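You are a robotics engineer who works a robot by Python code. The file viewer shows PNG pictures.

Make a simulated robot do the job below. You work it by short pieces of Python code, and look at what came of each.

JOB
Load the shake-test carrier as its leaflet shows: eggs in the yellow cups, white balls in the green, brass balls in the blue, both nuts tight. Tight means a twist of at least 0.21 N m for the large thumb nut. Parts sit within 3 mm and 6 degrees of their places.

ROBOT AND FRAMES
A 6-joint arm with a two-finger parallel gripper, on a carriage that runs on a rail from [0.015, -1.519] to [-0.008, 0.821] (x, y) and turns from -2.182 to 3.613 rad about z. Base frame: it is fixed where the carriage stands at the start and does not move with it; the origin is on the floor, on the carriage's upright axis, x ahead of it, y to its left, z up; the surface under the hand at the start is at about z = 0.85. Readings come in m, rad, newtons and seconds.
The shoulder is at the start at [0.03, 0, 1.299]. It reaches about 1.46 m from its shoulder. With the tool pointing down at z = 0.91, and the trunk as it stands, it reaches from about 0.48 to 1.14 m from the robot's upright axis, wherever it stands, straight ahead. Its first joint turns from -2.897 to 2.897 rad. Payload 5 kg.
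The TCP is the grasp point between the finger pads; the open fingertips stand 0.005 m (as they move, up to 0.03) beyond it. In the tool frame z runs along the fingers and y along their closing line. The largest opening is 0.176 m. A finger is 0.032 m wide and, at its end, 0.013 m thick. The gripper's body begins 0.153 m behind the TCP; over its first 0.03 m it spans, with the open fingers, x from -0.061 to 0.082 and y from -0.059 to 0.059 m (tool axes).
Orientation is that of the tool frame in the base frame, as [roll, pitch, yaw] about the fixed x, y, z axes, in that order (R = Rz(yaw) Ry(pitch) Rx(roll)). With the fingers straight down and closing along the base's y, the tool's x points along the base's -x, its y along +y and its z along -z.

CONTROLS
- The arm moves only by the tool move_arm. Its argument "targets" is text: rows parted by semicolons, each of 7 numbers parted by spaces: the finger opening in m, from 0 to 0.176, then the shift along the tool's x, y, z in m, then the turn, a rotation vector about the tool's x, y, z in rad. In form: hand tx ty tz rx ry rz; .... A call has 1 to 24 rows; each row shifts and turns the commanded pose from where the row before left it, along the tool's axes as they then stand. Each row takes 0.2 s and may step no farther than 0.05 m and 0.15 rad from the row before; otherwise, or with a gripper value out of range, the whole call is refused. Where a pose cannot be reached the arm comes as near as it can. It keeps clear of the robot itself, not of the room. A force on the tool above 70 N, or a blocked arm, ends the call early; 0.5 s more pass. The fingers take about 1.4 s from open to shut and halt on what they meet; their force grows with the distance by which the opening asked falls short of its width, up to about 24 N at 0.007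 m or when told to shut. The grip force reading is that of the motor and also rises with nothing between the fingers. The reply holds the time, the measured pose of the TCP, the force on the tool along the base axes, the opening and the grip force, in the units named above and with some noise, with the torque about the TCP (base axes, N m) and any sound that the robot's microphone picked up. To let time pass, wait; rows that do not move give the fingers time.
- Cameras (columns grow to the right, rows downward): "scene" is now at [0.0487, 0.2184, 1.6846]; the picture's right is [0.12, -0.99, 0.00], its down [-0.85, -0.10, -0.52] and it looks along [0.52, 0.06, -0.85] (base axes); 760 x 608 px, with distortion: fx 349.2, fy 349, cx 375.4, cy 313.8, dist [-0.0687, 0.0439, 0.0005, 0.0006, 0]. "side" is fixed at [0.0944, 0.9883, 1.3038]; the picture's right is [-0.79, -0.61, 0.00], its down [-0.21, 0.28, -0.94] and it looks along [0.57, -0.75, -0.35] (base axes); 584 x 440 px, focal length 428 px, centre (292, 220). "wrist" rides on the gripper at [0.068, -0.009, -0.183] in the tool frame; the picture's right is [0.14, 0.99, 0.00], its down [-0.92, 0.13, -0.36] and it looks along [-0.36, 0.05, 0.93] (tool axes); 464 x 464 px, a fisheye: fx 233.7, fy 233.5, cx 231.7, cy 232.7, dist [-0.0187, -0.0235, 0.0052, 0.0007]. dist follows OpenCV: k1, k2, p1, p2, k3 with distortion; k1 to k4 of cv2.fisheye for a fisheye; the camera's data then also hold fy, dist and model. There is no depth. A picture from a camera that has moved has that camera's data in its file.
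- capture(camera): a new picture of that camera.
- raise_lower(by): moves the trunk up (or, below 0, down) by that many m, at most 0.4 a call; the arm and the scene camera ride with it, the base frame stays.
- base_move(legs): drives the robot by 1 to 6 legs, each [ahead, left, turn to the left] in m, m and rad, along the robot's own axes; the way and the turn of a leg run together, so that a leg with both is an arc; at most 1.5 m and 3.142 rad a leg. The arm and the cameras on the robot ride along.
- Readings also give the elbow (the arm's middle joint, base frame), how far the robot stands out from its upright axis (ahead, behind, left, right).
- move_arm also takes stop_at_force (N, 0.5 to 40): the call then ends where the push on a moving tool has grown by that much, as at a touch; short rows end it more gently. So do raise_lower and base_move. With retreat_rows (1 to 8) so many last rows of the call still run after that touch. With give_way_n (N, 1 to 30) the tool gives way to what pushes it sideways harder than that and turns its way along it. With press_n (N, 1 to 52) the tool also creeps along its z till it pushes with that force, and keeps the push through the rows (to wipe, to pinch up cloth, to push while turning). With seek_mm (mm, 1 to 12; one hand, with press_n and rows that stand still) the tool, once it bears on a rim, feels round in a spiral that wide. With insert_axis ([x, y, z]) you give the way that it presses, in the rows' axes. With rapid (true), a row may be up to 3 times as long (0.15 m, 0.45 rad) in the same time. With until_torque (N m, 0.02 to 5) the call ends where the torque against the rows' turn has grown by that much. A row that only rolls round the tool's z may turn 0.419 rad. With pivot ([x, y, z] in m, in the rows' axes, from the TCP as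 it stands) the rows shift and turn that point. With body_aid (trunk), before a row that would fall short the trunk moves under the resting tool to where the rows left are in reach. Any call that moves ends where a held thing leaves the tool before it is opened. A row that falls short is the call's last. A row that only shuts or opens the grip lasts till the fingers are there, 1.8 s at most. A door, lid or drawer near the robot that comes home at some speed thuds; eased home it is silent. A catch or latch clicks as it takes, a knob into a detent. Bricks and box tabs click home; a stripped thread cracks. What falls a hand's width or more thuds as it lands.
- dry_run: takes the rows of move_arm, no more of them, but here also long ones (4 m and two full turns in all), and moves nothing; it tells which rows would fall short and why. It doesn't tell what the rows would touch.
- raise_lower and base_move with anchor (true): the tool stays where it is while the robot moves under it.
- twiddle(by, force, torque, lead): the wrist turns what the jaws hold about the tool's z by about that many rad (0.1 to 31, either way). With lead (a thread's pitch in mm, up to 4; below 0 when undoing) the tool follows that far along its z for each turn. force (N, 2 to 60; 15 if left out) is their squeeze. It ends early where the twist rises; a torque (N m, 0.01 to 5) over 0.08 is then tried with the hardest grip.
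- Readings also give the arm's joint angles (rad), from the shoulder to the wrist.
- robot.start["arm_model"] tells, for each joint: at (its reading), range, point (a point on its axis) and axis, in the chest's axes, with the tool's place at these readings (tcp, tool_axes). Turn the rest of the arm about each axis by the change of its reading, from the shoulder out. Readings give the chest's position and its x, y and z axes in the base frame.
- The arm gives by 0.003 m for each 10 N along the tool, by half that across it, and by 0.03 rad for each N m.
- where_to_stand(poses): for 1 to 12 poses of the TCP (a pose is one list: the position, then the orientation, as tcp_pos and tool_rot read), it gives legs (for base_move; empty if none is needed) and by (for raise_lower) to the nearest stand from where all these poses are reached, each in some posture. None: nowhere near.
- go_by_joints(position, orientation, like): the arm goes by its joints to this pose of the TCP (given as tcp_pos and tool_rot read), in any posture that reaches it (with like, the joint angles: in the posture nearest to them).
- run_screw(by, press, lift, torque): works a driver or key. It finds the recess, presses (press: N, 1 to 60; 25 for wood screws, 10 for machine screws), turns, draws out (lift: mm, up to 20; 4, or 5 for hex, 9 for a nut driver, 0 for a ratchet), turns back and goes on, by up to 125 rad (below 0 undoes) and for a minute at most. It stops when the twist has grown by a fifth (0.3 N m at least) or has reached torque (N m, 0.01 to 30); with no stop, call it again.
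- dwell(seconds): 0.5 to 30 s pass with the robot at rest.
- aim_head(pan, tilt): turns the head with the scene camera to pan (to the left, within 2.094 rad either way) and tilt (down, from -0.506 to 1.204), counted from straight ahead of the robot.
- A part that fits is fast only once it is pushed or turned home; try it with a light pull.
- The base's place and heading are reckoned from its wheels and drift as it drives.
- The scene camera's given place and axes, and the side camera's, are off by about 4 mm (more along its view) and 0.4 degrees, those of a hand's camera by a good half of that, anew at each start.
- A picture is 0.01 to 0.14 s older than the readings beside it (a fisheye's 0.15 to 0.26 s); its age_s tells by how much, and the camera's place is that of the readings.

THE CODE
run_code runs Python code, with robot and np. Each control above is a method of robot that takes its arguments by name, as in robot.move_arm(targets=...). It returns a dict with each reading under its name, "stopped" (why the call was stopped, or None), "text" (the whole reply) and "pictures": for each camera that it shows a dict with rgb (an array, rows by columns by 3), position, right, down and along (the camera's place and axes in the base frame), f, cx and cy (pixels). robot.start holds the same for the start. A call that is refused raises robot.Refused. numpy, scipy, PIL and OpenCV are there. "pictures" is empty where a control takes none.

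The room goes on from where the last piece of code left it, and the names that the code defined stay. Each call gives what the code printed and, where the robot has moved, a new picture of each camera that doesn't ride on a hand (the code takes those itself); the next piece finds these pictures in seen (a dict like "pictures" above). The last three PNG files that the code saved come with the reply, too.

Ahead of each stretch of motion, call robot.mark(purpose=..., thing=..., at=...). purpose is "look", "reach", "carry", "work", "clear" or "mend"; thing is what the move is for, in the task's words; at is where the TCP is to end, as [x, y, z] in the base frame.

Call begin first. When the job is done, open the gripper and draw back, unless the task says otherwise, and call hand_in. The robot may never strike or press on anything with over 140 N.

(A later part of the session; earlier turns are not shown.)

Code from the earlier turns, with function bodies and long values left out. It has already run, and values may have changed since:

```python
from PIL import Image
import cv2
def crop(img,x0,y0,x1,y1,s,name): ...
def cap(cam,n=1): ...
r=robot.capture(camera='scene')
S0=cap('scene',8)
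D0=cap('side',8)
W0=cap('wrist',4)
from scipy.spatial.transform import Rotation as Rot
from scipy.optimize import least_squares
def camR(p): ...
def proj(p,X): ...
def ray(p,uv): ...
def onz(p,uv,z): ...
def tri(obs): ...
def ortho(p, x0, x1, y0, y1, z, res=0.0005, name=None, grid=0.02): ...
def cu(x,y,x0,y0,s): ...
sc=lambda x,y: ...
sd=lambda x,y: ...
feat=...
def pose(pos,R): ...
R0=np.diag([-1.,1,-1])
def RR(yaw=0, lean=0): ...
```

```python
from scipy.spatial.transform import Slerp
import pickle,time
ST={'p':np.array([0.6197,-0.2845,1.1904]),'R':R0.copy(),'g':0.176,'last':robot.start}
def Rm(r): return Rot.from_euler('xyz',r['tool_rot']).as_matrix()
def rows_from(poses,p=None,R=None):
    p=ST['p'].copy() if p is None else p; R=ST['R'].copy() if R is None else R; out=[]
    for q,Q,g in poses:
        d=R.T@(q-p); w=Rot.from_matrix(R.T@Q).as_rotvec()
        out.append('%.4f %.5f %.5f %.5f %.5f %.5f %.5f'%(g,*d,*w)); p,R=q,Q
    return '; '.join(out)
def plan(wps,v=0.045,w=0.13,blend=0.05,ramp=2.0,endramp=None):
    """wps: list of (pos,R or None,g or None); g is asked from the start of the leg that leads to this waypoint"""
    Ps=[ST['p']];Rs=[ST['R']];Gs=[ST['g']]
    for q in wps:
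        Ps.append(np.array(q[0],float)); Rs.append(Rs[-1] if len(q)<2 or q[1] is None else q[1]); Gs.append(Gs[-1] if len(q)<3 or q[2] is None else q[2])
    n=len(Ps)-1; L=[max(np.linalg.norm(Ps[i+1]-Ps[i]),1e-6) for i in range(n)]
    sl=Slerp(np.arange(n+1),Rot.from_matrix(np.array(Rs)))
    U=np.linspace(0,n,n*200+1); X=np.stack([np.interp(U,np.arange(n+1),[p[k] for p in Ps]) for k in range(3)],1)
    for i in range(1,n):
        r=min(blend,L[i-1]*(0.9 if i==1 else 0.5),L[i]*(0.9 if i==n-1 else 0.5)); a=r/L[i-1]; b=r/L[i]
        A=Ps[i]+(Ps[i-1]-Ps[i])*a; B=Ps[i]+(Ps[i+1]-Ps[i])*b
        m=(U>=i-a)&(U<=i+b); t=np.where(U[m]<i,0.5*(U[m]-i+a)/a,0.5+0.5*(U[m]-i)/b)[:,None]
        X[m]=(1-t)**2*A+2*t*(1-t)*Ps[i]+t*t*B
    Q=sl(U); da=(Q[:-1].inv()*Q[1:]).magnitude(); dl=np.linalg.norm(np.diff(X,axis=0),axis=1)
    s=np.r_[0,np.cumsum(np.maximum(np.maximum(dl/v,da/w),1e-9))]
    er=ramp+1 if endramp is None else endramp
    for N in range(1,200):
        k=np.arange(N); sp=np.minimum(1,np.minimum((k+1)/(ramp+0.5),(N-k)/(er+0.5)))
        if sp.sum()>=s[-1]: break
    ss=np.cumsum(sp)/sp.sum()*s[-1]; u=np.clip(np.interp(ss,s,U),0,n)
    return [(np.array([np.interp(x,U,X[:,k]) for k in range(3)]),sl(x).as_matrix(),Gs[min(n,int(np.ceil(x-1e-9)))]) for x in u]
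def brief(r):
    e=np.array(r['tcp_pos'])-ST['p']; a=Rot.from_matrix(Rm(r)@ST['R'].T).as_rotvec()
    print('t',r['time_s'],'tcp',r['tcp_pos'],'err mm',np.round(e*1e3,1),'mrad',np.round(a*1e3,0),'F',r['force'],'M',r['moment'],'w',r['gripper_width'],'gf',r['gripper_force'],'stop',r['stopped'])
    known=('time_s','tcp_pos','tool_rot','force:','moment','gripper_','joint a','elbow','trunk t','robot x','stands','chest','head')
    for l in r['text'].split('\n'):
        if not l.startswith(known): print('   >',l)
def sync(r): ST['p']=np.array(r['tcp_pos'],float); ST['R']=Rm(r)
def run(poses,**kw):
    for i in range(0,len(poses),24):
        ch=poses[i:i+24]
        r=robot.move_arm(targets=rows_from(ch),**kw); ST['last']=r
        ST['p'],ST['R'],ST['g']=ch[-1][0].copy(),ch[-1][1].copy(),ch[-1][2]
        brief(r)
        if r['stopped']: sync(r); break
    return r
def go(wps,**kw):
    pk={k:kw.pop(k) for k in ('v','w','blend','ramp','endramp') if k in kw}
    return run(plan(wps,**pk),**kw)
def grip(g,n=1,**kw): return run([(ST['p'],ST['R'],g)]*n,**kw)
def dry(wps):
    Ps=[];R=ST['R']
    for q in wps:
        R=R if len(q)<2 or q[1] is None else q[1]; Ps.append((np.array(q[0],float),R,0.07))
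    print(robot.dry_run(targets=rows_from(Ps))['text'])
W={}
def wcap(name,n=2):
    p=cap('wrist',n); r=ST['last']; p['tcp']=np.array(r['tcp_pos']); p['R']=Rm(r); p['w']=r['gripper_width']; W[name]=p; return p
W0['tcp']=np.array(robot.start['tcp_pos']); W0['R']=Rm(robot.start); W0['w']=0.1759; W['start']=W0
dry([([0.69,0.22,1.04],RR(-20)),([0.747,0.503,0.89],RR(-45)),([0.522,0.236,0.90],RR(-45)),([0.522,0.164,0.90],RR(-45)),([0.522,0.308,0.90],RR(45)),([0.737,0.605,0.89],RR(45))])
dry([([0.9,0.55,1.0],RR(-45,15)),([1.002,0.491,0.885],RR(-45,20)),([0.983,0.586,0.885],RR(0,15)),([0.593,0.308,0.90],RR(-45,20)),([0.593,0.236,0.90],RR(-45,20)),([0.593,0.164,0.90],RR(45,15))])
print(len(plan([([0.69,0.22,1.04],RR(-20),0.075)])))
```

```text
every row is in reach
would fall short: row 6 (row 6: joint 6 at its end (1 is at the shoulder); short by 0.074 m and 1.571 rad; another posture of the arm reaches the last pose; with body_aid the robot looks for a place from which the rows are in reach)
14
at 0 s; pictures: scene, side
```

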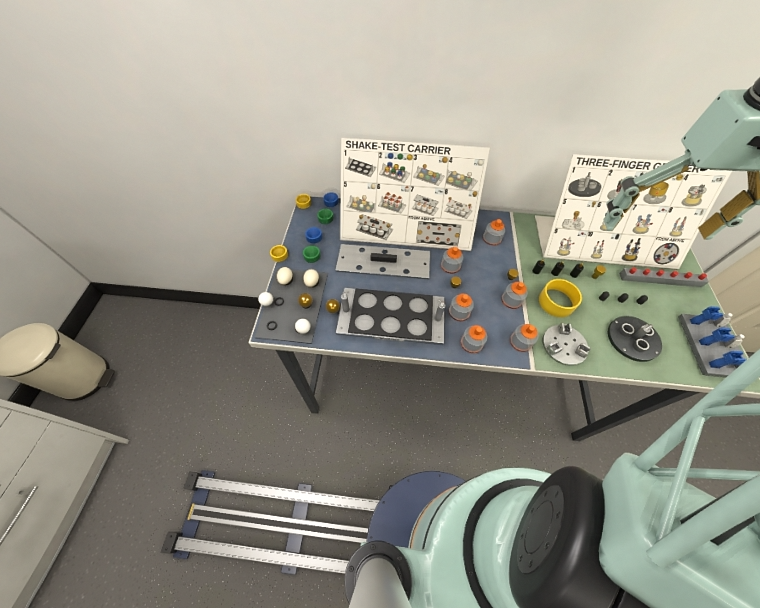

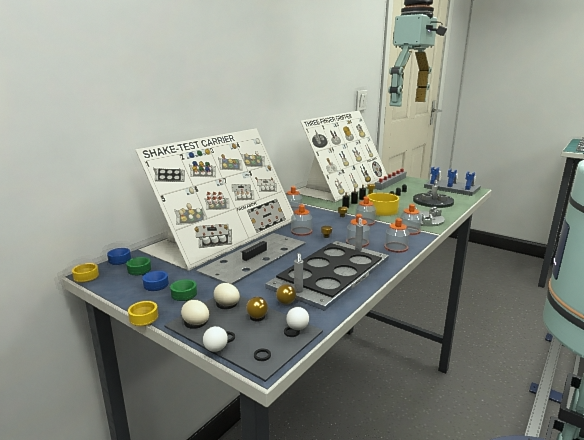

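```python
AM=robot.start['arm_model']; AT=np.array(AM['at']); AP=np.array(AM['point']); AX=np.array(AM['axis']); IDX=[0,1,3,4,5,6]
def fk(q,chest):
    R=np.eye(3); t=np.zeros(3); pts=[]
    for i in IDX:
        pts.append(R@AP[i]+t+chest)
        Ri=Rot.from_rotvec(AX[i]/np.linalg.norm(AX[i])*(q[i]-AT[i])).as_matrix()
        t=t+R@(AP[i]-Ri@AP[i]); R=R@Ri
    return R@np.array(AM['tcp'])+t+chest, R@np.array(AM['tool_axes']).T, pts
def ik(p,R,q0,chest):
    q=np.array(q0,float)
    def f(x):
        q[IDX]=x; a,B,_=fk(q,chest); return np.r_[a-p,0.3*Rot.from_matrix(B@R.T).as_rotvec(),1e-4*(x-np.array(q0)[IDX])]
    s=least_squares(f,np.array(q0)[IDX],method='lm'); q[IDX]=s.x; return q.copy(),np.linalg.norm(s.fun[:6])
def jcheck(poses,verbose=False):
    q=np.array(ST['last']['joint angles']); ch=np.array(ST['last']['chest position']); mx=0; Q=[]
    for p,R,g in poses:
        q2,e=ik(p,R,q,ch); mx=max(mx,np.abs(q2-q).max()); q=q2; Q.append(q)
        if verbose or e>1e-3: print(np.round(p,3),np.round(q,2),round(e,4))
    Q=np.array(Q); print('rows',len(poses),'max joint step %.2f'%mx,'min',np.round(Q.min(0),2),'max',np.round(Q.max(0),2))
T={'frontR':([0.522,0.164,0.90],RR(-45)),'frontL':([0.522,0.308,0.90],RR(45)),'backR':([0.593,0.164,0.90],RR(45)),'backL lean':([0.593,0.308,0.90],RR(-45,18)),'backM lean':([0.593,0.236,0.90],RR(-45,15)),'backM lean0':([0.593,0.236,0.90],RR(0,12)),
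'B2':([1.002,0.491,0.885],RR(-45,18)),'Y2':([0.983,0.586,0.885],RR(-45,15)),'Y2b':([0.983,0.586,0.885],RR(0,12)),'G2':([0.917,0.494,0.885],RR(0,0)),'dome2':([0.499,0.014,0.95],RR()),'dome2up':([0.499,0.014,1.05],RR()),'nutR':([0.558,0.108,0.97],RR())}
for dz in (0,-0.12,-0.2,-0.25):
    print('trunk',dz); ch=np.array([0,0,1.2996+dz])
    for k,(p,R) in T.items():
        q0=AT.copy(); q0[0]=-np.arctan2(p[1],p[0]); q0[6]=-q0[0]
        q,e=ik(np.array(p),R,q0,ch); print('  ',k,np.round(q,2),round(e,4),'elbow',np.round(fk(q,ch)[2][2],2))
```

```text
trunk 0
   frontR [-0.32  0.83  0.    2.39 -0.   -0.08  1.11] 0.0 elbow [0.51 0.16 1.71]
   frontL [-0.56  0.84  0.    2.26  0.    0.05 -0.23] 0.0 elbow [0.46 0.27 1.7 ]
   backR [-0.28  0.84  0.    2.24  0.    0.06 -0.5 ] 0.0 elbow [0.52 0.14 1.7 ]
   backL lean [-0.66  0.88  0.    2.16 -1.38  0.32  2.81] 0.0 elbow [0.45 0.32 1.68]
   backM lean [-0.53  0.86  0.    2.25  1.46 -0.26 -0.14] 0.0 elbow [0.48 0.27 1.69]
   backM lean0 [-0.45  0.84  0.    2.33  0.39 -0.24  0.05] 0.0 elbow [0.5  0.22 1.7 ]
   B2 [-0.56  1.32  0.    0.82 -0.38  0.96  1.55] 0.0 elbow [0.57 0.34 1.42]
   Y2 [-0.63  1.43  0.    0.53 -0.28  1.15  1.52] 0.0 elbow [0.56 0.38 1.34]
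   Y2b [-0.59  1.31  0.    0.83 -0.16  0.84  0.68] 0.0 elbow [0.56 0.35 1.42]
   G2 [-0.51  1.21  0.    1.05 -0.    0.88  0.51] 0.0 elbow [0.58 0.3  1.48]
   dome2 [-0.03  0.73  0.    2.5  -0.   -0.09  0.03] 0.0 elbow [0.49 0.01 1.76]
   dome2up [-0.03  0.52  0.    2.49  0.    0.14  0.03] 0.0 elbow [0.39 0.01 1.84]
   nutR [-0.2   0.7   0.    2.35  0.    0.09  0.2 ] 0.0 elbow [0.47 0.09 1.77]
trunk -0.12
   frontR [-0.32  0.6   0.    2.39  0.    0.15  1.11] 0.0 elbow [0.41 0.13 1.69]
   frontL [-0.56  0.63  0.    2.26  0.    0.25 -0.23] 0.0 elbow [0.39 0.22 1.68]
   backR [-0.28  0.64  0.    2.25  0.    0.26 -0.5 ] 0.0 elbow [0.43 0.12 1.68]
   backL lean [-0.66  0.68  0.    2.17 -0.92  0.39  2.32] 0.0 elbow [0.38 0.27 1.66]
   backM lean [-0.53  0.65  0.    2.25 -1.    0.3   2.29] 0.0 elbow [0.4  0.22 1.67]
   backM lean0 [-0.45  0.63  0.    2.33 -1.63  0.09  2.07] 0.0 elbow [0.41 0.18 1.68]
   B2 [-0.56  1.2   0.    0.84 -0.35  1.06  1.51] 0.0 elbow [0.56 0.33 1.37]
   Y2 [-0.63  1.31  0.    0.56 -0.27  1.24  1.5 ] 0.0 elbow [0.55 0.38 1.3 ]
   Y2b [-0.59  1.19  0.    0.85 -0.14  0.94  0.66] 0.0 elbow [0.55 0.34 1.38]
   G2 [-0.51  1.09  0.    1.06 -0.    0.99  0.51] 0.0 elbow [0.55 0.29 1.44]
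   dome2 [-0.03  0.48  0.    2.48  0.    0.19  0.03] 0.0 elbow [0.37 0.01 1.74]
   dome2up [-0.03  0.29  0.    2.41 -0.    0.44  0.03] 0.0 elbow [0.26 0.01 1.79]
   nutR [-0.2   0.49  0.    2.32 -0.    0.33  0.2 ] 0.0 elbow [0.37 0.07 1.73]
trunk -0.2
   frontR [-0.32  0.45  0.    2.36 -0.    0.33  1.11] 0.0 elbow [0.34 0.1  1.66]
   frontL [-0.56  0.5   0.    2.23 -0.    0.41 -0.23] 0.0 elbow [0.33 0.19 1.65]
   backR [-0.28  0.51  0.    2.22 -0.    0.42 -0.5 ] 0.0 elbow [0.37 0.1  1.65]
   backL lean [-0.66  0.56  0.    2.15 -0.7   0.49  2.08] 0.0 elbow [0.33 0.24 1.63]
   backM lean [-0.53  0.52  0.    2.23 -0.69  0.41  1.96] 0.0 elbow [0.34 0.19 1.64]
   backM lean0 [-0.45  0.49  0.    2.31 -0.52  0.18  0.95] 0.0 elbow [0.34 0.15 1.65]
   B2 [-0.56  1.13  0.    0.82 -0.34  1.14  1.48] 0.0 elbow [0.54 0.32 1.33]
   Y2 [-0.63  1.26  0.    0.51 -0.27  1.34  1.47] 0.0 elbow [0.54 0.37 1.26]
   Y2b [-0.59  1.13  0.    0.82 -0.13  1.03  0.64] 0.0 elbow [0.53 0.33 1.34]
   G2 [-0.51  1.02  0.    1.03 -0.    1.08  0.51] 0.0 elbow [0.54 0.28 1.4 ]
   dome2 [-0.03  0.32  0.    2.43 -0.    0.39  0.03] 0.0 elbow [0.28 0.01 1.7 ]
   dome2up [-0.03  0.17  0.    2.33 -0.    0.64  0.03] 0.0 elbow [0.18 0.   1.73]
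   nutR [-0.2   0.36  0.    2.27 -0.    0.51  0.2 ] 0.0 elbow [0.3  0.05 1.69]
trunk -0.25
   frontR [-0.32  0.37  0.    2.33 -0.    0.44  1.11] 0.0 elbow [0.29 0.09 1.64]
   frontL [-0.56  0.43  0.    2.2  -0.    0.51 -0.23] 0.0 elbow [0.29 0.17 1.62]
   backR [-0.28  0.44  0.    2.19 -0.    0.52 -0.5 ] 0.0 elbow [0.33 0.09 1.62]
   backL lean [-0.66  0.49  0.    2.13 -0.61  0.57  1.97] 0.0 elbow [0.3  0.21 1.6 ]
   backM lean [-0.53  0.45  0.    2.2  -0.56  0.49  1.82] 0.0 elbow [0.31 0.16 1.62]
   backM lean0 [-0.45  0.41  0.    2.28 -0.33  0.28  0.75] 0.0 elbow [0.3  0.13 1.63]
   B2 [-0.56  1.1   0.    0.78 -0.33  1.21  1.46] 0.0 elbow [0.54 0.32 1.3 ]
   Y2 [-0.63  1.24  0.    0.44 -0.26  1.42  1.45] 0.0 elbow [0.54 0.37 1.22]
   Y2b [-0.59  1.09  0.    0.78 -0.13  1.1   0.63] 0.0 elbow [0.53 0.33 1.31]
   G2 [-0.51  0.99  0.    1.   -0.    1.15  0.51] 0.0 elbow [0.53 0.28 1.37]
   dome2 [-0.03  0.24  0.    2.39 -0.    0.52  0.03] 0.0 elbow [0.23 0.01 1.67]
   dome2up [-0.03  0.1   0.    2.27 -0.    0.76  0.03] 0.0 elbow [0.14 0.   1.69]
   nutR [-0.2   0.29  0.    2.23 -0.    0.62  0.2 ] 0.0 elbow [0.25 0.05 1.66]
at 0 s; pictures: none, as the robot has not moved
```

```python
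robot.mark(purpose='reach',thing='green cup',at=[0.747,0.503,0.89])
r=robot.raise_lower(by=-0.2); ST['last']=r; ST['p']=ST['p']+np.array([0,0,-0.2]); brief(r); print(r['chest position'],r['joint angles'])
pl=plan([([0.68,0.22,1.03],RR(-15),0.075)]); jcheck(pl)
r=run(pl); print(r['chest position'],r['joint angles'])
p=wcap('over'); crop(p['rgb'],0,0,464,400,2.8,'a.png')
```

```text
t 3.0 tcp [0.6199, -0.2844, 0.9908] err mm [0.2 0.1 0.4] mrad [-2. -1.  1.] F [0.9, 0.1, -0.6] M [0.0, 0.01, -0.01] w 0.1759 gf 0.0 stop None
[-0.0003, 0.0002, 1.1002] [0.449, 0.456, 0.0, 2.012, 0.0, 0.674, -0.449]
rows 14 max joint step 0.09 min [-0.33  0.4   0.    1.91 -0.    0.66 -0.42] max [ 0.42  0.45  0.    2.08 -0.    0.78  0.59]
t 6.3 tcp [0.6791, 0.2208, 1.0293] err mm [-0.9  0.8 -0.7] mrad [-5.  1. -3.] F [-0.9, 0.3, 0.7] M [-0.07, -0.04, 0.01] w 0.0753 gf 0.0 stop None
   > joints allow a turn about the tool's z of: [2.269, -3.491]
[-0.0004, 0.0001, 1.1001] [-0.33, 0.45, 0.0, 1.909, -0.007, 0.784, 0.597]
at 6 s; pictures: scene, side, a.png
```

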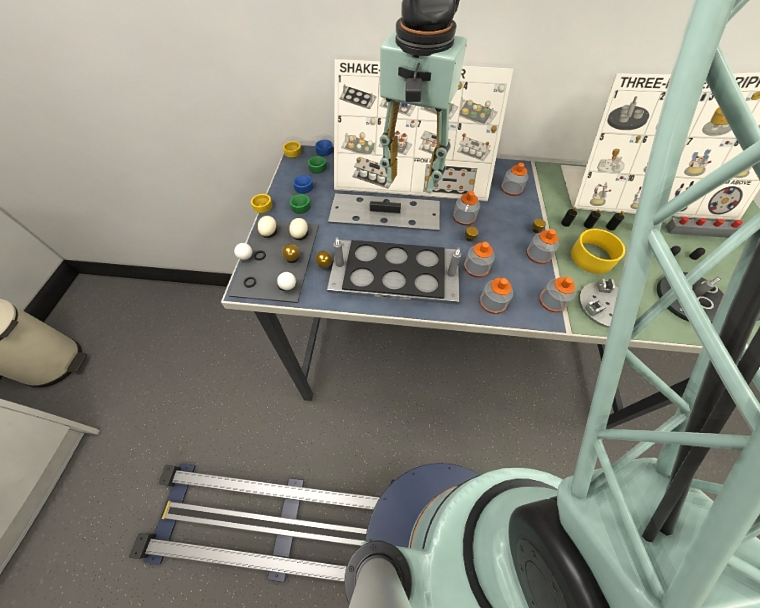

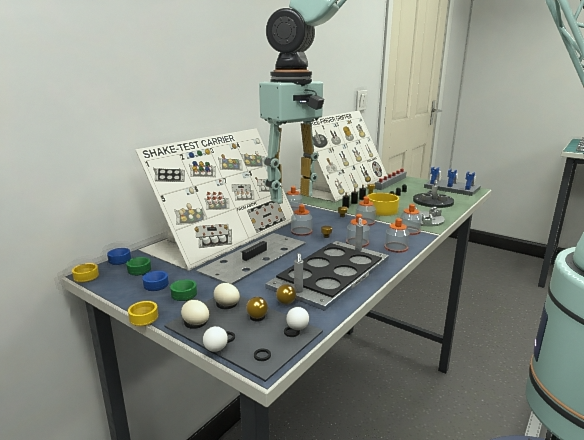

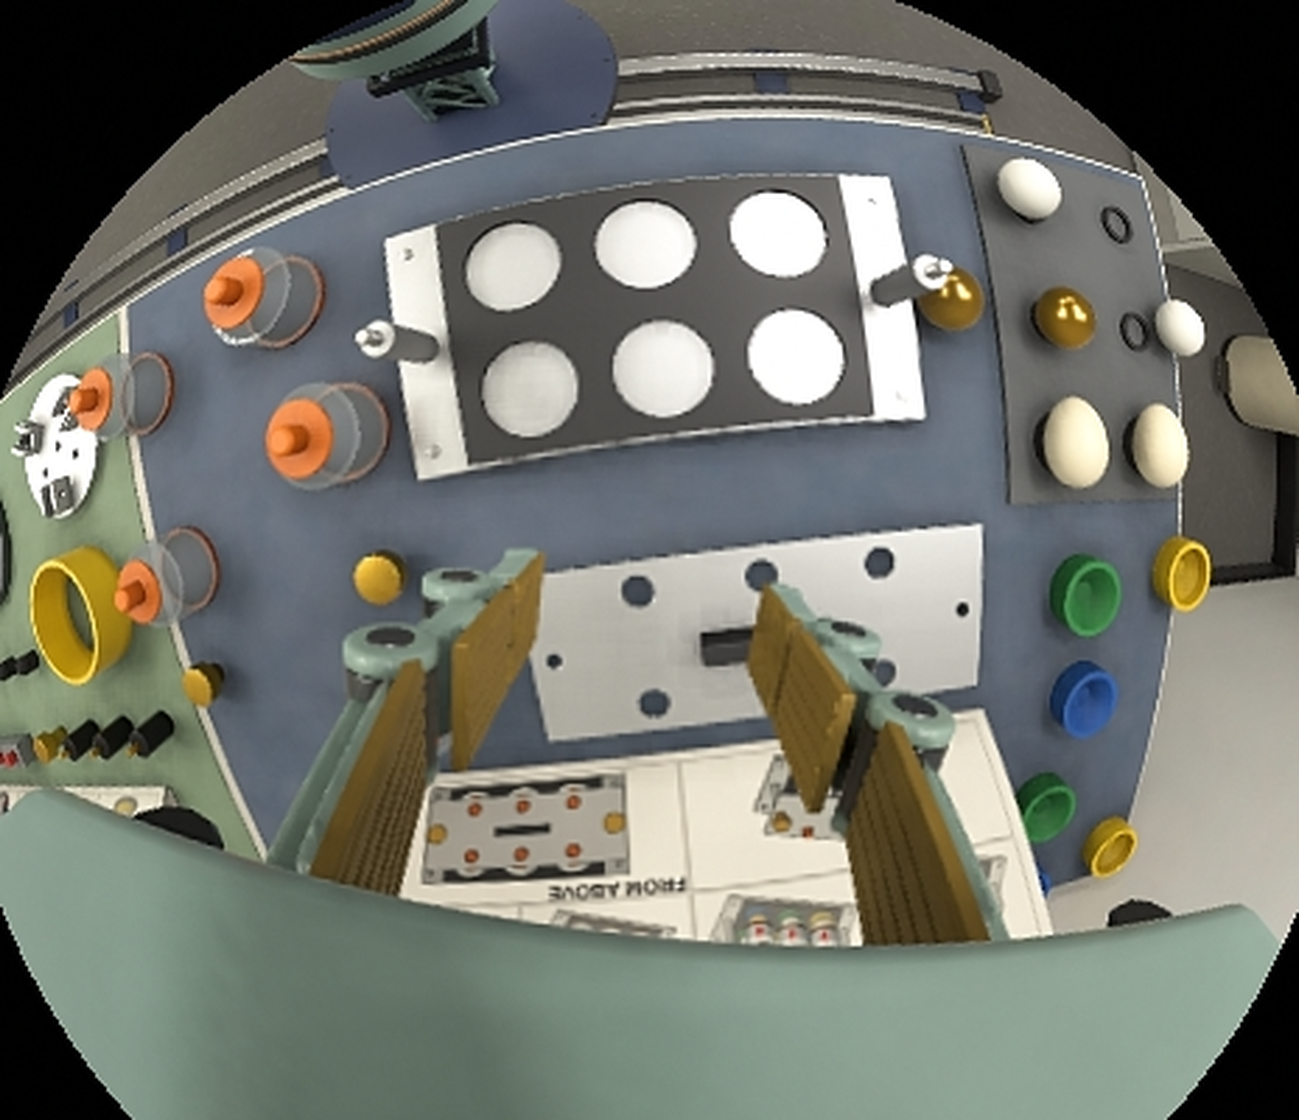

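```python
S1=cap('scene',4); D1=cap('side',2)
print({a:b for a,b in W['over'].items() if a!='rgb'})
ortho(W['over'],0.47,0.65,0.07,0.43,0.866,0.0003,'a.png',0.02)
crop(D1['rgb'],245,0,345,220,5,'b.png')
crop(W['over']['rgb'],110,180,350,340,5,'c.png')
```

```text
{'position': array([0.6113, 0.231 , 1.2127]), 'right': array([ 0.1234,  0.9924, -0.004 ]), 'down': array([ 0.9252, -0.1135,  0.3621]), 'along': array([ 0.3588, -0.0483, -0.9322]), 'f': 233.7, 'cx': 231.7, 'cy': 232.7, 'fy': 233.5, 'dist': array([-0.0187, -0.0235,  0.0052,  0.0007]), 'model': 'fisheye', 'age_s': 0.227, 't': None, 'tcp': array([0.6791, 0.2208, 1.0293]), 'R': array([[-0.9652,  0.2615, -0.0015],
       [ 0.2615,  0.9652, -0.0054],
       [ 0.    , -0.0056, -1.    ]]), 'w': 0.0753}
at 6 s; pictures: a.png, b.png, c.png
```

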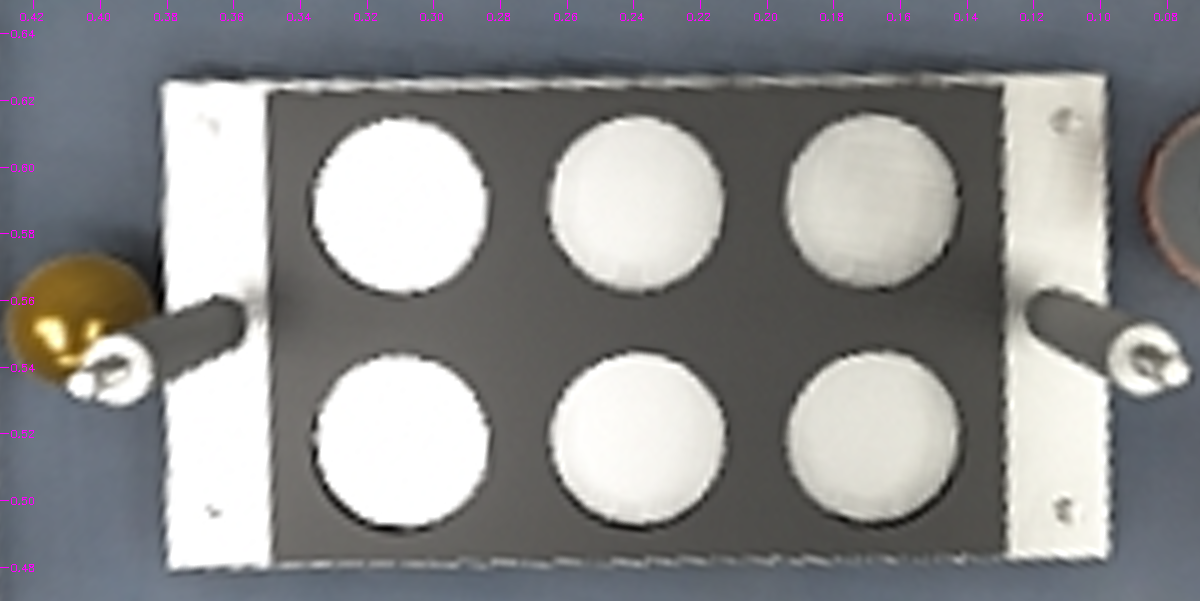

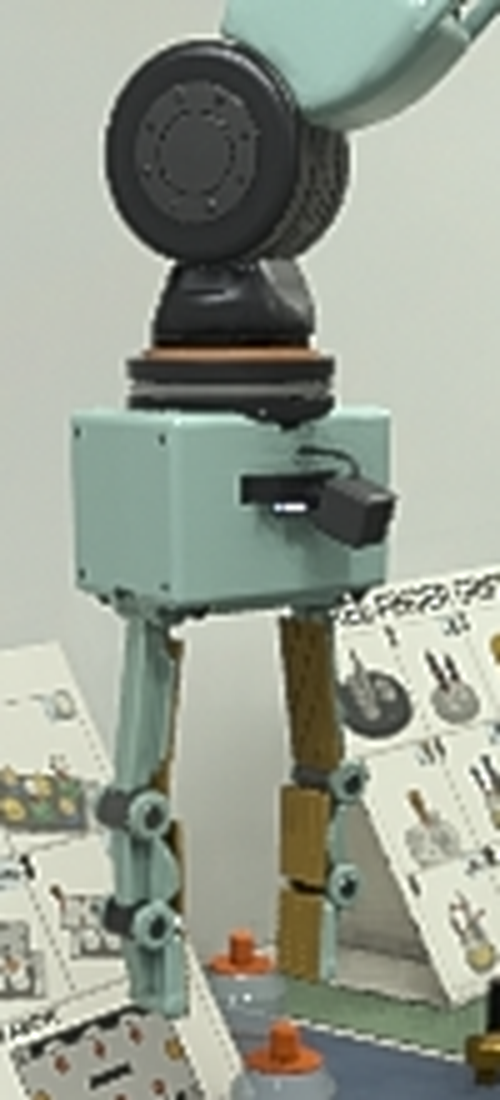

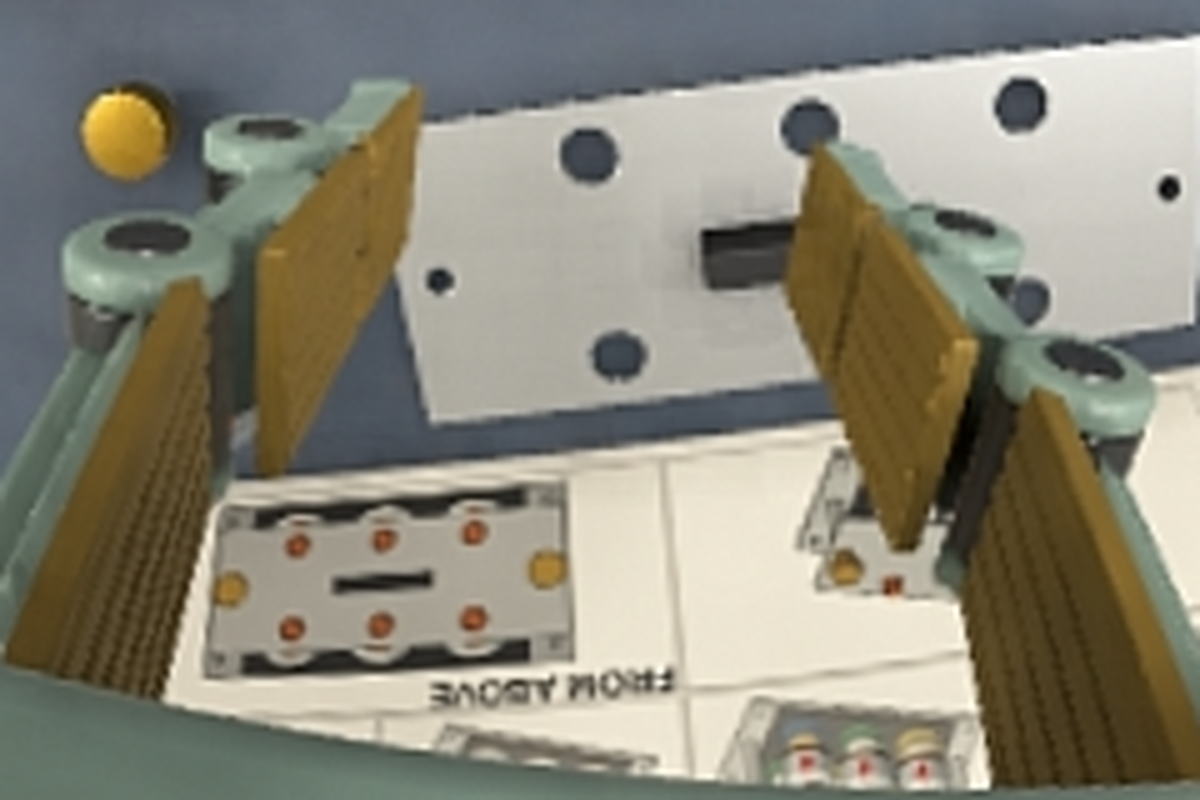

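```python
def toolcam(p):
    q=dict(p); R=p['R']; q['position']=R.T@(p['position']-p['tcp'])
    for k in ('right','down','along'): q[k]=R.T@p[k]
    return q
tc=toolcam(W['over']); print(tc['position'],tc['right'],tc['down'],tc['along'])
for nm,uv,sg in (('L near',(424,88),-1),('L far',(410,243),-1),('R near',(813,146),1),('R far',(785,290),1)):
    d=ray(tc,cu(*uv,110,180,5))[0]; t=(sg*0.0376-tc['position'][1])/d[1]; t2=((0.016 if 'near' in nm else -0.016)-tc['position'][0])/d[0]
    print(nm,tc['position']+t*d,tc['position']+t2*d)
print('G1',onz(W['over'],cu(1087,596,0,0,2.8),0.87))
pl=plan([([0.735,0.46,0.985],RR(-40)),([0.745,0.504,0.945],RR(-45))]); jcheck(pl)
r=run(pl)
p=wcap('G1pre'); crop(p['rgb'],0,0,464,400,2.8,'a.png')
```

```text
[ 0.0681 -0.0089 -0.1834] [ 0.1404  0.9901 -0.0015] [-0.9227  0.1304 -0.3628] [-0.3589  0.0524  0.9319]
L near [ 0.0148 -0.0376  0.0372] [ 0.016  -0.0369  0.0321]
L far [-0.0179 -0.0376  0.0378] [-0.016  -0.037   0.0328]
R near [0.016  0.0376 0.0284] [0.016  0.0376 0.0284]
R far [-0.0133  0.0376  0.0271] [-0.016   0.0392  0.0341]
G1 [0.7387 0.5001 0.87  ]
rows 9 max joint step 0.13 min [-0.61  0.46  0.    1.49 -0.    0.79  0.64] max [-0.35  0.76  0.    1.89 -0.    0.89  1.4 ]
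t 8.7 tcp [0.7448, 0.5041, 0.9453] err mm [-0.2  0.1  0.3] mrad [-3.  0. -0.] F [-0.4, -0.6, -0.6] M [0.06, 0.02, 0.0] w 0.0753 gf 0.1 stop None
   > joints allow a turn about the tool's z of: [1.571, -4.363]
at 9 s; pictures: scene, side, a.png
```

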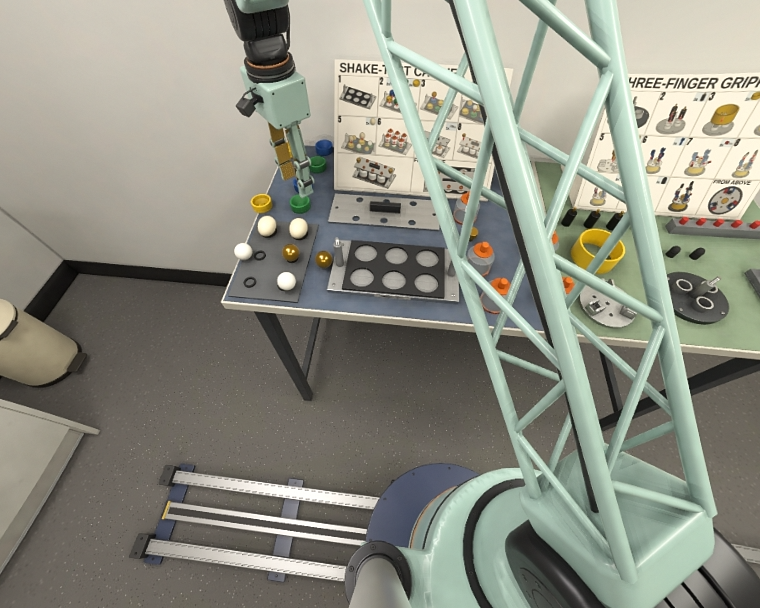

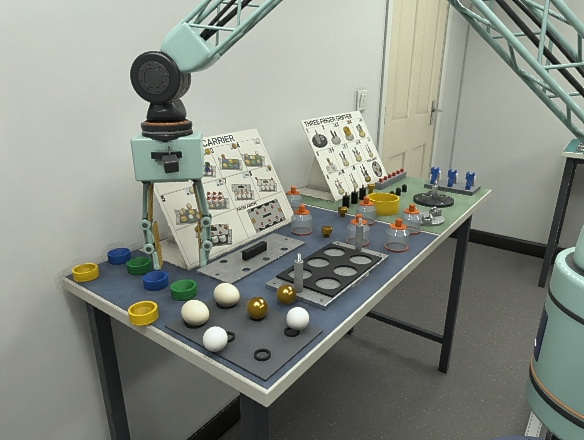

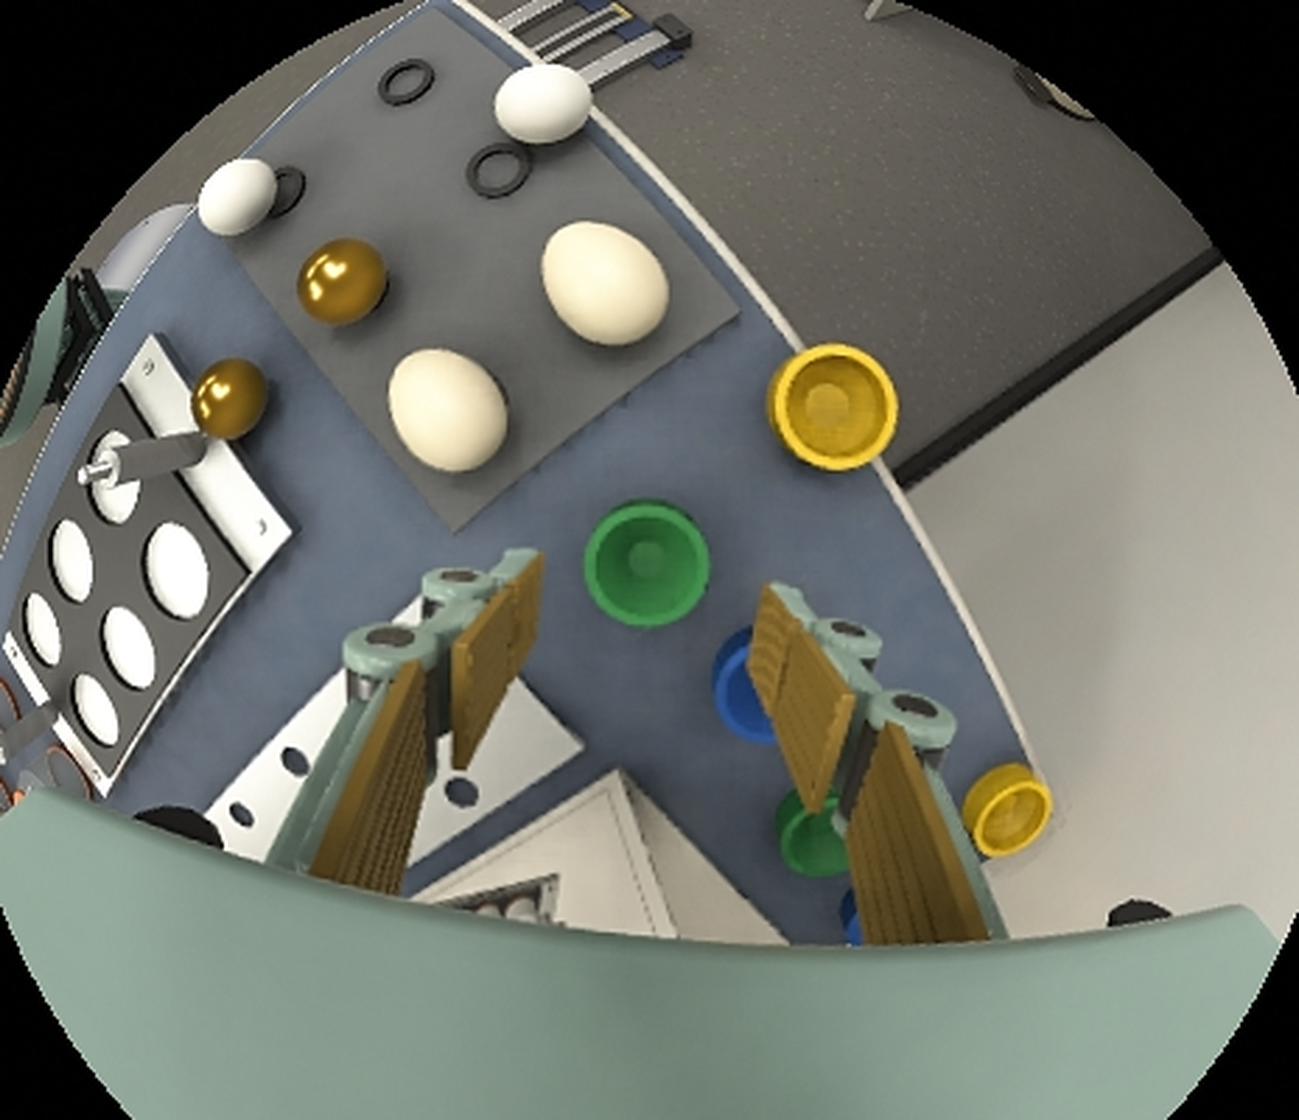

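```python
from scipy.ndimage import map_coordinates, gaussian_filter
from scipy.sparse import lil_matrix
CAL={'scene':np.zeros(6),'side':np.zeros(6),'wrist':np.zeros(6)}
def kind(p): return {'fisheye':'wrist','radial':'scene'}.get(p.get('model'),'side')
def corr(p,c=None,e=None):
    c=CAL[kind(p)] if c is None else c
    if e is not None: c=c+e
    R=camR(p); q=dict(p); q['position']=p['position']+R.T@c[:3]
    R2=Rot.from_rotvec(c[3:]).as_matrix().T@R; q['right'],q['down'],q['along']=R2; return q
def sdf(p,o,uv):
    d=ray(p,uv); C=p['position']; t=o['t']
    if t=='sph':
        v=np.array(o['c'])-C; return np.linalg.norm(np.cross(d,v),axis=1)-o['r']
    c=np.array(o['c'][:2]); s=d[:,:2]/d[:,2:3]
    A=C[:2]+s*(o['z0']-C[2])-c; B=C[:2]+s*(o['z1']-C[2])-c
    if t=='hole': return np.maximum(np.linalg.norm(A,axis=1),np.linalg.norm(B,axis=1))-o['r']
    E=B-A; u=np.clip(-(A*E).sum(1)/((E*E).sum(1)+1e-14),0,1)
    return np.linalg.norm(A+u[:,None]*E,axis=1)-o['r']
def cen(o): return np.array(o['c']) if o['t']=='sph' else np.r_[o['c'][:2],(o['z0']+o['z1'])/2]
def outline(p,o,n=48):
    c=proj(p,cen(o))[0]; a=np.arange(n)*2*np.pi/n; D=np.stack([np.cos(a),np.sin(a)],1)
    lo=np.zeros(n); hi=np.full(n,min(90,2.5*p['f']*(o['r']+abs(o.get('z1',0)-o.get('z0',0)))/np.linalg.norm(cen(o)-p['position'])+3))
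    for i in range(16):
        m=(lo+hi)/2; s=sdf(p,o,c+D*m[:,None])<0; lo=np.where(s,m,lo); hi=np.where(s,hi,m)
    uv=c+D*lo[:,None]; h=0.05
    g=np.stack([sdf(p,o,uv+[h,0])-sdf(p,o,uv-[h,0]),sdf(p,o,uv+[0,h])-sdf(p,o,uv-[0,h])],1)/(2*h); gn=np.linalg.norm(g,axis=1)+1e-12
    return uv,g/gn[:,None],gn
def edges(p,o,rng=2.5,n=48,thr=10):
    uv,N,gn=outline(p,o,n); ts=np.arange(-rng-0.75,rng+0.76,0.25); im=p['rgb'].astype(np.float32)
    pr=0
    for k in (-0.6,0,0.6):
        Q=uv[:,None]+N[:,None]*ts[None,:,None]+k*np.stack([-N[:,1],N[:,0]],1)[:,None]
        pr=pr+cv2.remap(im,Q[...,0].astype(np.float32),Q[...,1].astype(np.float32),cv2.INTER_CUBIC)/3
    f=o.get('f'); 
    if f is None: G=np.linalg.norm(pr[:,4:]-pr[:,:-4],axis=2)
    else:
        v=f(pr); G=v[:,:-4]-v[:,4:]
    t2=ts[2:-2]; i=G.argmax(1); ok=(i>0)&(i<len(t2)-1)&(G.max(1)>thr); i=np.clip(i,1,len(t2)-2); k=np.arange(n)
    a,b,c=G[k,i-1],G[k,i],G[k,i+1]; t=t2[i]+0.25*0.5*(a-c)/(a-2*b+c-1e-9)
    pts=uv+N*t[:,None]
    return pts[ok],gn[ok]
def show(p,objs,name,box=None,s=3,pts=None):
    h,w=p['rgb'].shape[:2]; x0,y0,x1,y1=box or (0,0,w,h)
    im=np.array(Image.fromarray(p['rgb'][y0:y1,x0:x1]).resize((int((x1-x0)*s),int((y1-y0)*s)),Image.LANCZOS))
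    for o in objs:
        uv=outline(p,o,36)[0] if isinstance(o,dict) else proj(p,o)
        for u in (uv+0.5-[x0,y0])*s-0.5:
            if np.isfinite(u).all() and abs(u).max()<5000: cv2.circle(im,(int(round(u[0])),int(round(u[1]))),1,(255,0,255),-1)
    if pts is not None:
        for u in (pts+0.5-[x0,y0])*s-0.5: cv2.circle(im,(int(round(u[0])),int(round(u[1]))),1,(0,255,255),-1)
    if name: Image.fromarray(im).save(name)
    return im
fY=lambda a:(a[...,0]+a[...,1])/2-a[...,2]; fG=lambda a:a[...,1]-(a[...,0]+a[...,2])/2; fB=lambda a:a[...,2]-(a[...,0]+a[...,1])/2; fL=lambda a:a.mean(-1); fD=lambda a:-a.mean(-1); fO=lambda a:a[...,0]-a[...,2]
PAR=dict(zt=0.85,cuph=0.02,cupr=0.026,pz0=0.86,pz1=0.864,pr=0.0265,cx=0.555,cy=0.238,ca=0.008,pitch=0.0715,lx=0.751,ly=0.28,la=0.01,lz=0.854,lr=0.009,rw=0.02,rb=0.0175)
for k,v in dict(whiteA=[0.5569,0.5924,0.874],whiteB=[0.4814,0.4667,0.877],brassA=[0.5656,0.4792,0.874],brassB=[0.5588,0.4007,0.868]).items():
    for a,x in zip('xyz',v): PAR[k+a]=x
for k,v in dict(Y1=[0.735,0.604],Y2=[0.981,0.586],G1=[0.744,0.503],G2=[0.915,0.494],B1=[0.825,0.514],B2=[1.001,0.491]).items():
    for a,x in zip('xy',v): PAR[k+a]=x
def grid(cx,cy,a,u,v): return [cx+u*np.cos(a)-v*np.sin(a),cy+u*np.sin(a)+v*np.cos(a)]
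def world(P):
    O={}
    for k in ('whiteA','whiteB','brassA','brassB'): O[k]=dict(t='sph',c=[P[k+a] for a in 'xyz'],r=P['r'+k[0]],f=fL if k[0]=='w' else fY)
    for k in ('Y1','Y2','G1','G2','B1','B2'): O[k]=dict(t='cyl',c=[P[k+'x'],P[k+'y']],z0=P['zt'],z1=P['zt']+P['cuph'],r=P['cupr'],f={'Y':fY,'G':fG,'B':fB}[k[0]])
    for i,u in (('b',.5),('f',-.5)):
        for j,v in (('L',1),('M',0),('R',-1)):
            O['p'+i+j]=dict(t='hole',c=grid(P['cx'],P['cy'],P['ca'],u*P['pitch'],v*P['pitch']),z0=P['pz0'],z1=P['pz1'],r=P['pr'],f=fL)
            O['h'+i+j]=dict(t='hole',c=grid(P['lx'],P['ly'],P['la'],u*P['pitch'],v*P['pitch']),z0=P['zt'],z1=P['lz'],r=P['lr'],f=fD)
    return O
O=world(PAR); allk=list(O)
S2=cap('scene',3)
VIEWS={'S0':(S0,[k for k in allk if k!='hbM']),'S1':(S1,[k for k in allk if k not in('hbM',)]),'D0':(D0,[k for k in allk if k not in('hbM','pbL')]),
'over':(W['over'],[k for k in allk if k not in('hbM','hfM','hbL','B2','G2')]),
'G1pre':(W['G1pre'],['whiteA','whiteB','brassA','brassB','Y1','Y2','G1','pbL','pbM','pbR','pfM','pfR','hbL','hfM']),
'start':(W['start'],['pbM','pbL','pfL','pfM','pfR','pbR','hfR','hbR','hfM','hbM','G1','B1','Y1'])}
EPS={}
def BA(VIEWS,PAR,world,iters=(4,3,2,1.5),free=None,cal=True,prior={}):
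    names=[k for k in PAR if free is None or k in free]; vn=list(VIEWS); sig={'scene':[.004,.004,.006,.007,.007,.007],'side':[.004,.004,.006,.007,.007,.007],'wrist':[.0023,.0023,.0035,.004,.004,.004]}
    for rng in iters:
        O=world(PAR); E=[]
        for v in vn:
            p,ks=VIEWS[v]; q=corr(p,e=EPS.get(v))
            for k in ks:
                R=np.linalg.norm(np.diff(outline(q,O[k],8)[0],axis=0),axis=1).mean()*1.3
                pts,gn=edges(q,O[k],rng if kind(p)=='wrist' else min(rng,2.2),n=int(np.clip(R*3,10,48)))
                if len(pts)>4: E.append((v,k,pts,gn))
        x0=np.r_[[PAR[k] for k in names],np.concatenate([CAL[c] for c in CAL]),np.concatenate([EPS.get(v,np.zeros(6)) for v in vn])]; n=len(names)
        def un(x):
            P=dict(PAR); P.update(zip(names,x[:n])); C={c:x[n+6*i:n+6*i+6] for i,c in enumerate(CAL)} if cal else CAL
            return P,C,{v:x[n+18+6*i:n+24+6*i] for i,v in enumerate(vn)}
        def f(x,rep=False):
            P,C,e=un(x); O=world(P); qs={v:corr(VIEWS[v][0],C[kind(VIEWS[v][0])],e[v]) for v in vn}; out=[]
            for v,k,pts,gn in E:
                r=sdf(qs[v],O[k],pts)/gn; m=np.median(r) if rep else 0
                if rep: rp.setdefault(v,[]).append('%s %.2f/%.2f'%(k,m,1.48*np.median(abs(r-m))))
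                r=r/0.3; out.append(0.5*np.sign(r)*np.sqrt(np.log1p(r*r)))
            out+= [(x[n+6*i:n+6*i+6]-(0 if cal else CAL[c]))/sig[c] for i,c in enumerate(CAL)]
            out+=[e[v]/([.0003]*3+[.001]*3) for v in vn]+[(x[:n]-x0[:n])/0.02]+[np.array([(P[k]-m)/s for k,(m,s) in prior.items()])]
            return np.concatenate(out)
        s=least_squares(f,x0,x_scale=0.001,max_nfev=12,diff_step=None)
        P,C,e=un(s.x); PAR.update(P); CAL.update(C); EPS.update(e)
    rp={}; f(s.x,True); cov=np.linalg.inv(s.jac.T@s.jac); sd_=np.sqrt(np.diag(cov))
    for v in rp: print(v,', '.join(rp[v]))
    print(', '.join('%s %.4f(%.1f)'%(k,PAR[k],1e3*sd_[i]) for i,k in enumerate(names)))
    for i,c in enumerate(CAL): print(c,np.round(CAL[c]*1e3,1),np.round(sd_[n+6*i:n+6*i+6]*1e3,1))
t0=time.time(); BA(VIEWS,PAR,world,iters=(5,3,2)); print(time.time()-t0)
O=world(PAR)
show(corr(W['over']),O.values(),'a.png',(60,30,464,330),3); show(corr(W['G1pre']),O.values(),'b.png',(0,0,400,330),3); show(corr(D0),O.values(),'c.png',(60,220,400,370),4)
```

```text
S0 whiteA -0.15/0.23, whiteB -0.03/0.16, brassA -0.14/0.14, brassB -0.10/0.20, Y1 0.02/0.15, Y2 -0.00/0.20, G1 0.00/0.14, G2 0.01/0.19, B1 0.03/0.13, B2 -0.03/0.20, pbL -0.03/0.09, hbL -0.01/0.15, pbM -0.11/0.13, pbR -0.12/0.12, hbR 0.10/0.11, pfL -0.05/0.09, hfL 0.01/0.13, pfM -0.03/0.07, hfM -0.04/0.14, pfR -0.08/0.06, hfR -0.01/0.17
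S1 whiteA -0.10/0.17, whiteB -0.02/0.10, brassA -0.06/0.10, brassB -0.04/0.20, Y1 0.07/0.13, Y2 0.01/0.14, G1 0.01/0.16, G2 0.02/0.17, B1 -0.03/0.19, B2 -0.04/0.11, pbL -0.08/0.12, hbL 0.08/0.17, pbM -0.08/0.11, pbR -0.10/0.08, hbR 0.11/0.24, pfL 0.01/0.15, hfL 0.10/0.26, pfM -0.07/0.12, hfM 0.17/0.08, pfR -0.07/0.11, hfR 0.05/0.22
D0 whiteA 0.05/0.12, whiteB 0.02/0.09, brassA -0.00/0.15, brassB -0.09/0.15, Y1 0.09/0.15, Y2 -0.06/0.15, G1 -0.11/0.20, G2 -0.05/0.16, B1 -0.06/0.19, B2 -0.26/0.28, hbL 0.01/0.53, pbM 0.05/0.09, pbR -0.03/0.09, hbR -0.10/0.83, pfL 0.06/0.19, hfL 0.15/0.72, pfM 0.10/0.12, hfM 0.27/0.50, pfR 0.03/0.19, hfR 0.12/0.22
over whiteA -0.12/0.19, whiteB -0.05/0.14, brassA -0.01/0.16, brassB 0.08/0.07, Y1 0.10/0.15, Y2 -0.00/0.37, G1 0.00/0.18, B1 0.06/0.13, pbL 0.12/0.13, pbM 0.03/0.13, pbR -0.02/0.20, hbR -0.08/0.26, pfL 0.10/0.15, hfL -0.09/0.23, pfM 0.04/0.10, pfR -0.02/0.13, hfR -0.29/0.21
G1pre whiteA -0.01/0.15, whiteB 0.03/0.08, brassA 0.17/0.22, brassB -0.11/0.37, Y1 0.12/0.17, Y2 0.02/0.19, G1 -0.05/0.27, pbL 0.05/0.16, pbM 0.01/0.10, pbR -0.02/0.15, pfM -0.03/0.08, pfR -0.09/0.15, hbL 0.29/0.35, hfM 0.21/0.40
start pbM 0.05/0.10, pbL 0.00/0.07, pfL 0.00/0.12, pfM -0.00/0.16, pfR 0.07/0.18, pbR 0.02/0.15, hfR 0.16/0.14, hbR -0.04/0.25, hfM 0.14/0.10, hbM 0.04/0.32, G1 -0.08/0.18, B1 -0.11/0.18, Y1 0.02/0.14
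zt 0.8512(2.3), cuph 0.0203(0.3), cupr 0.0255(0.1), pz0 0.8596(2.3), pz1 0.8650(2.3), pr 0.0265(0.1), cx 0.5514(1.5), cy 0.2377(1.3), ca 0.0094(1.8), pitch 0.0719(0.1), lx 0.7462(1.3), ly 0.2810(1.1), la 0.0130(2.9), lz 0.8541(2.3), lr 0.0101(0.2), rw 0.0198(0.1), rb 0.0187(0.1), whiteAx 0.5511(1.5), whiteAy 0.5949(1.5), whiteAz 0.8738(2.2), whiteBx 0.4754(1.6), whiteBy 0.4695(1.4), whiteBz 0.8774(2.2), brassAx 0.5591(1.5), brassAy 0.4824(1.4), brassAz 0.8748(2.2), brassBx 0.5529(1.5), brassBy 0.4037(1.3), brassBz 0.8682(2.3), Y1x 0.7307(1.3), Y1y 0.6086(1.4), Y2x 0.9740(1.2), Y2y 0.5876(1.2), G1x 0.7395(1.3), G1y 0.5059(1.2), G2x 0.9086(1.3), G2y 0.4961(1.2), B1x 0.8188(1.2), B1y 0.5164(1.2), B2x 0.9920(1.3), B2y 0.4929(1.2)
scene [-1.5  1.9 -3.2 -4.7 -1.8  2.3] [2.1 1.9 2.8 1.4 1.7 1.6]
side [-0.3  3.1 -1.1 -1.9  5.   2.3] [2.2 2.2 2.8 1.6 1.9 1.4]
wrist [-0.1 -0.8 -2.8 -2.9 -0.4 -2.9] [1.2 1.4 2.2 1.4 0.9 1.4]
338.74294996261597
at 9 s; pictures: a.png, b.png, c.png
```

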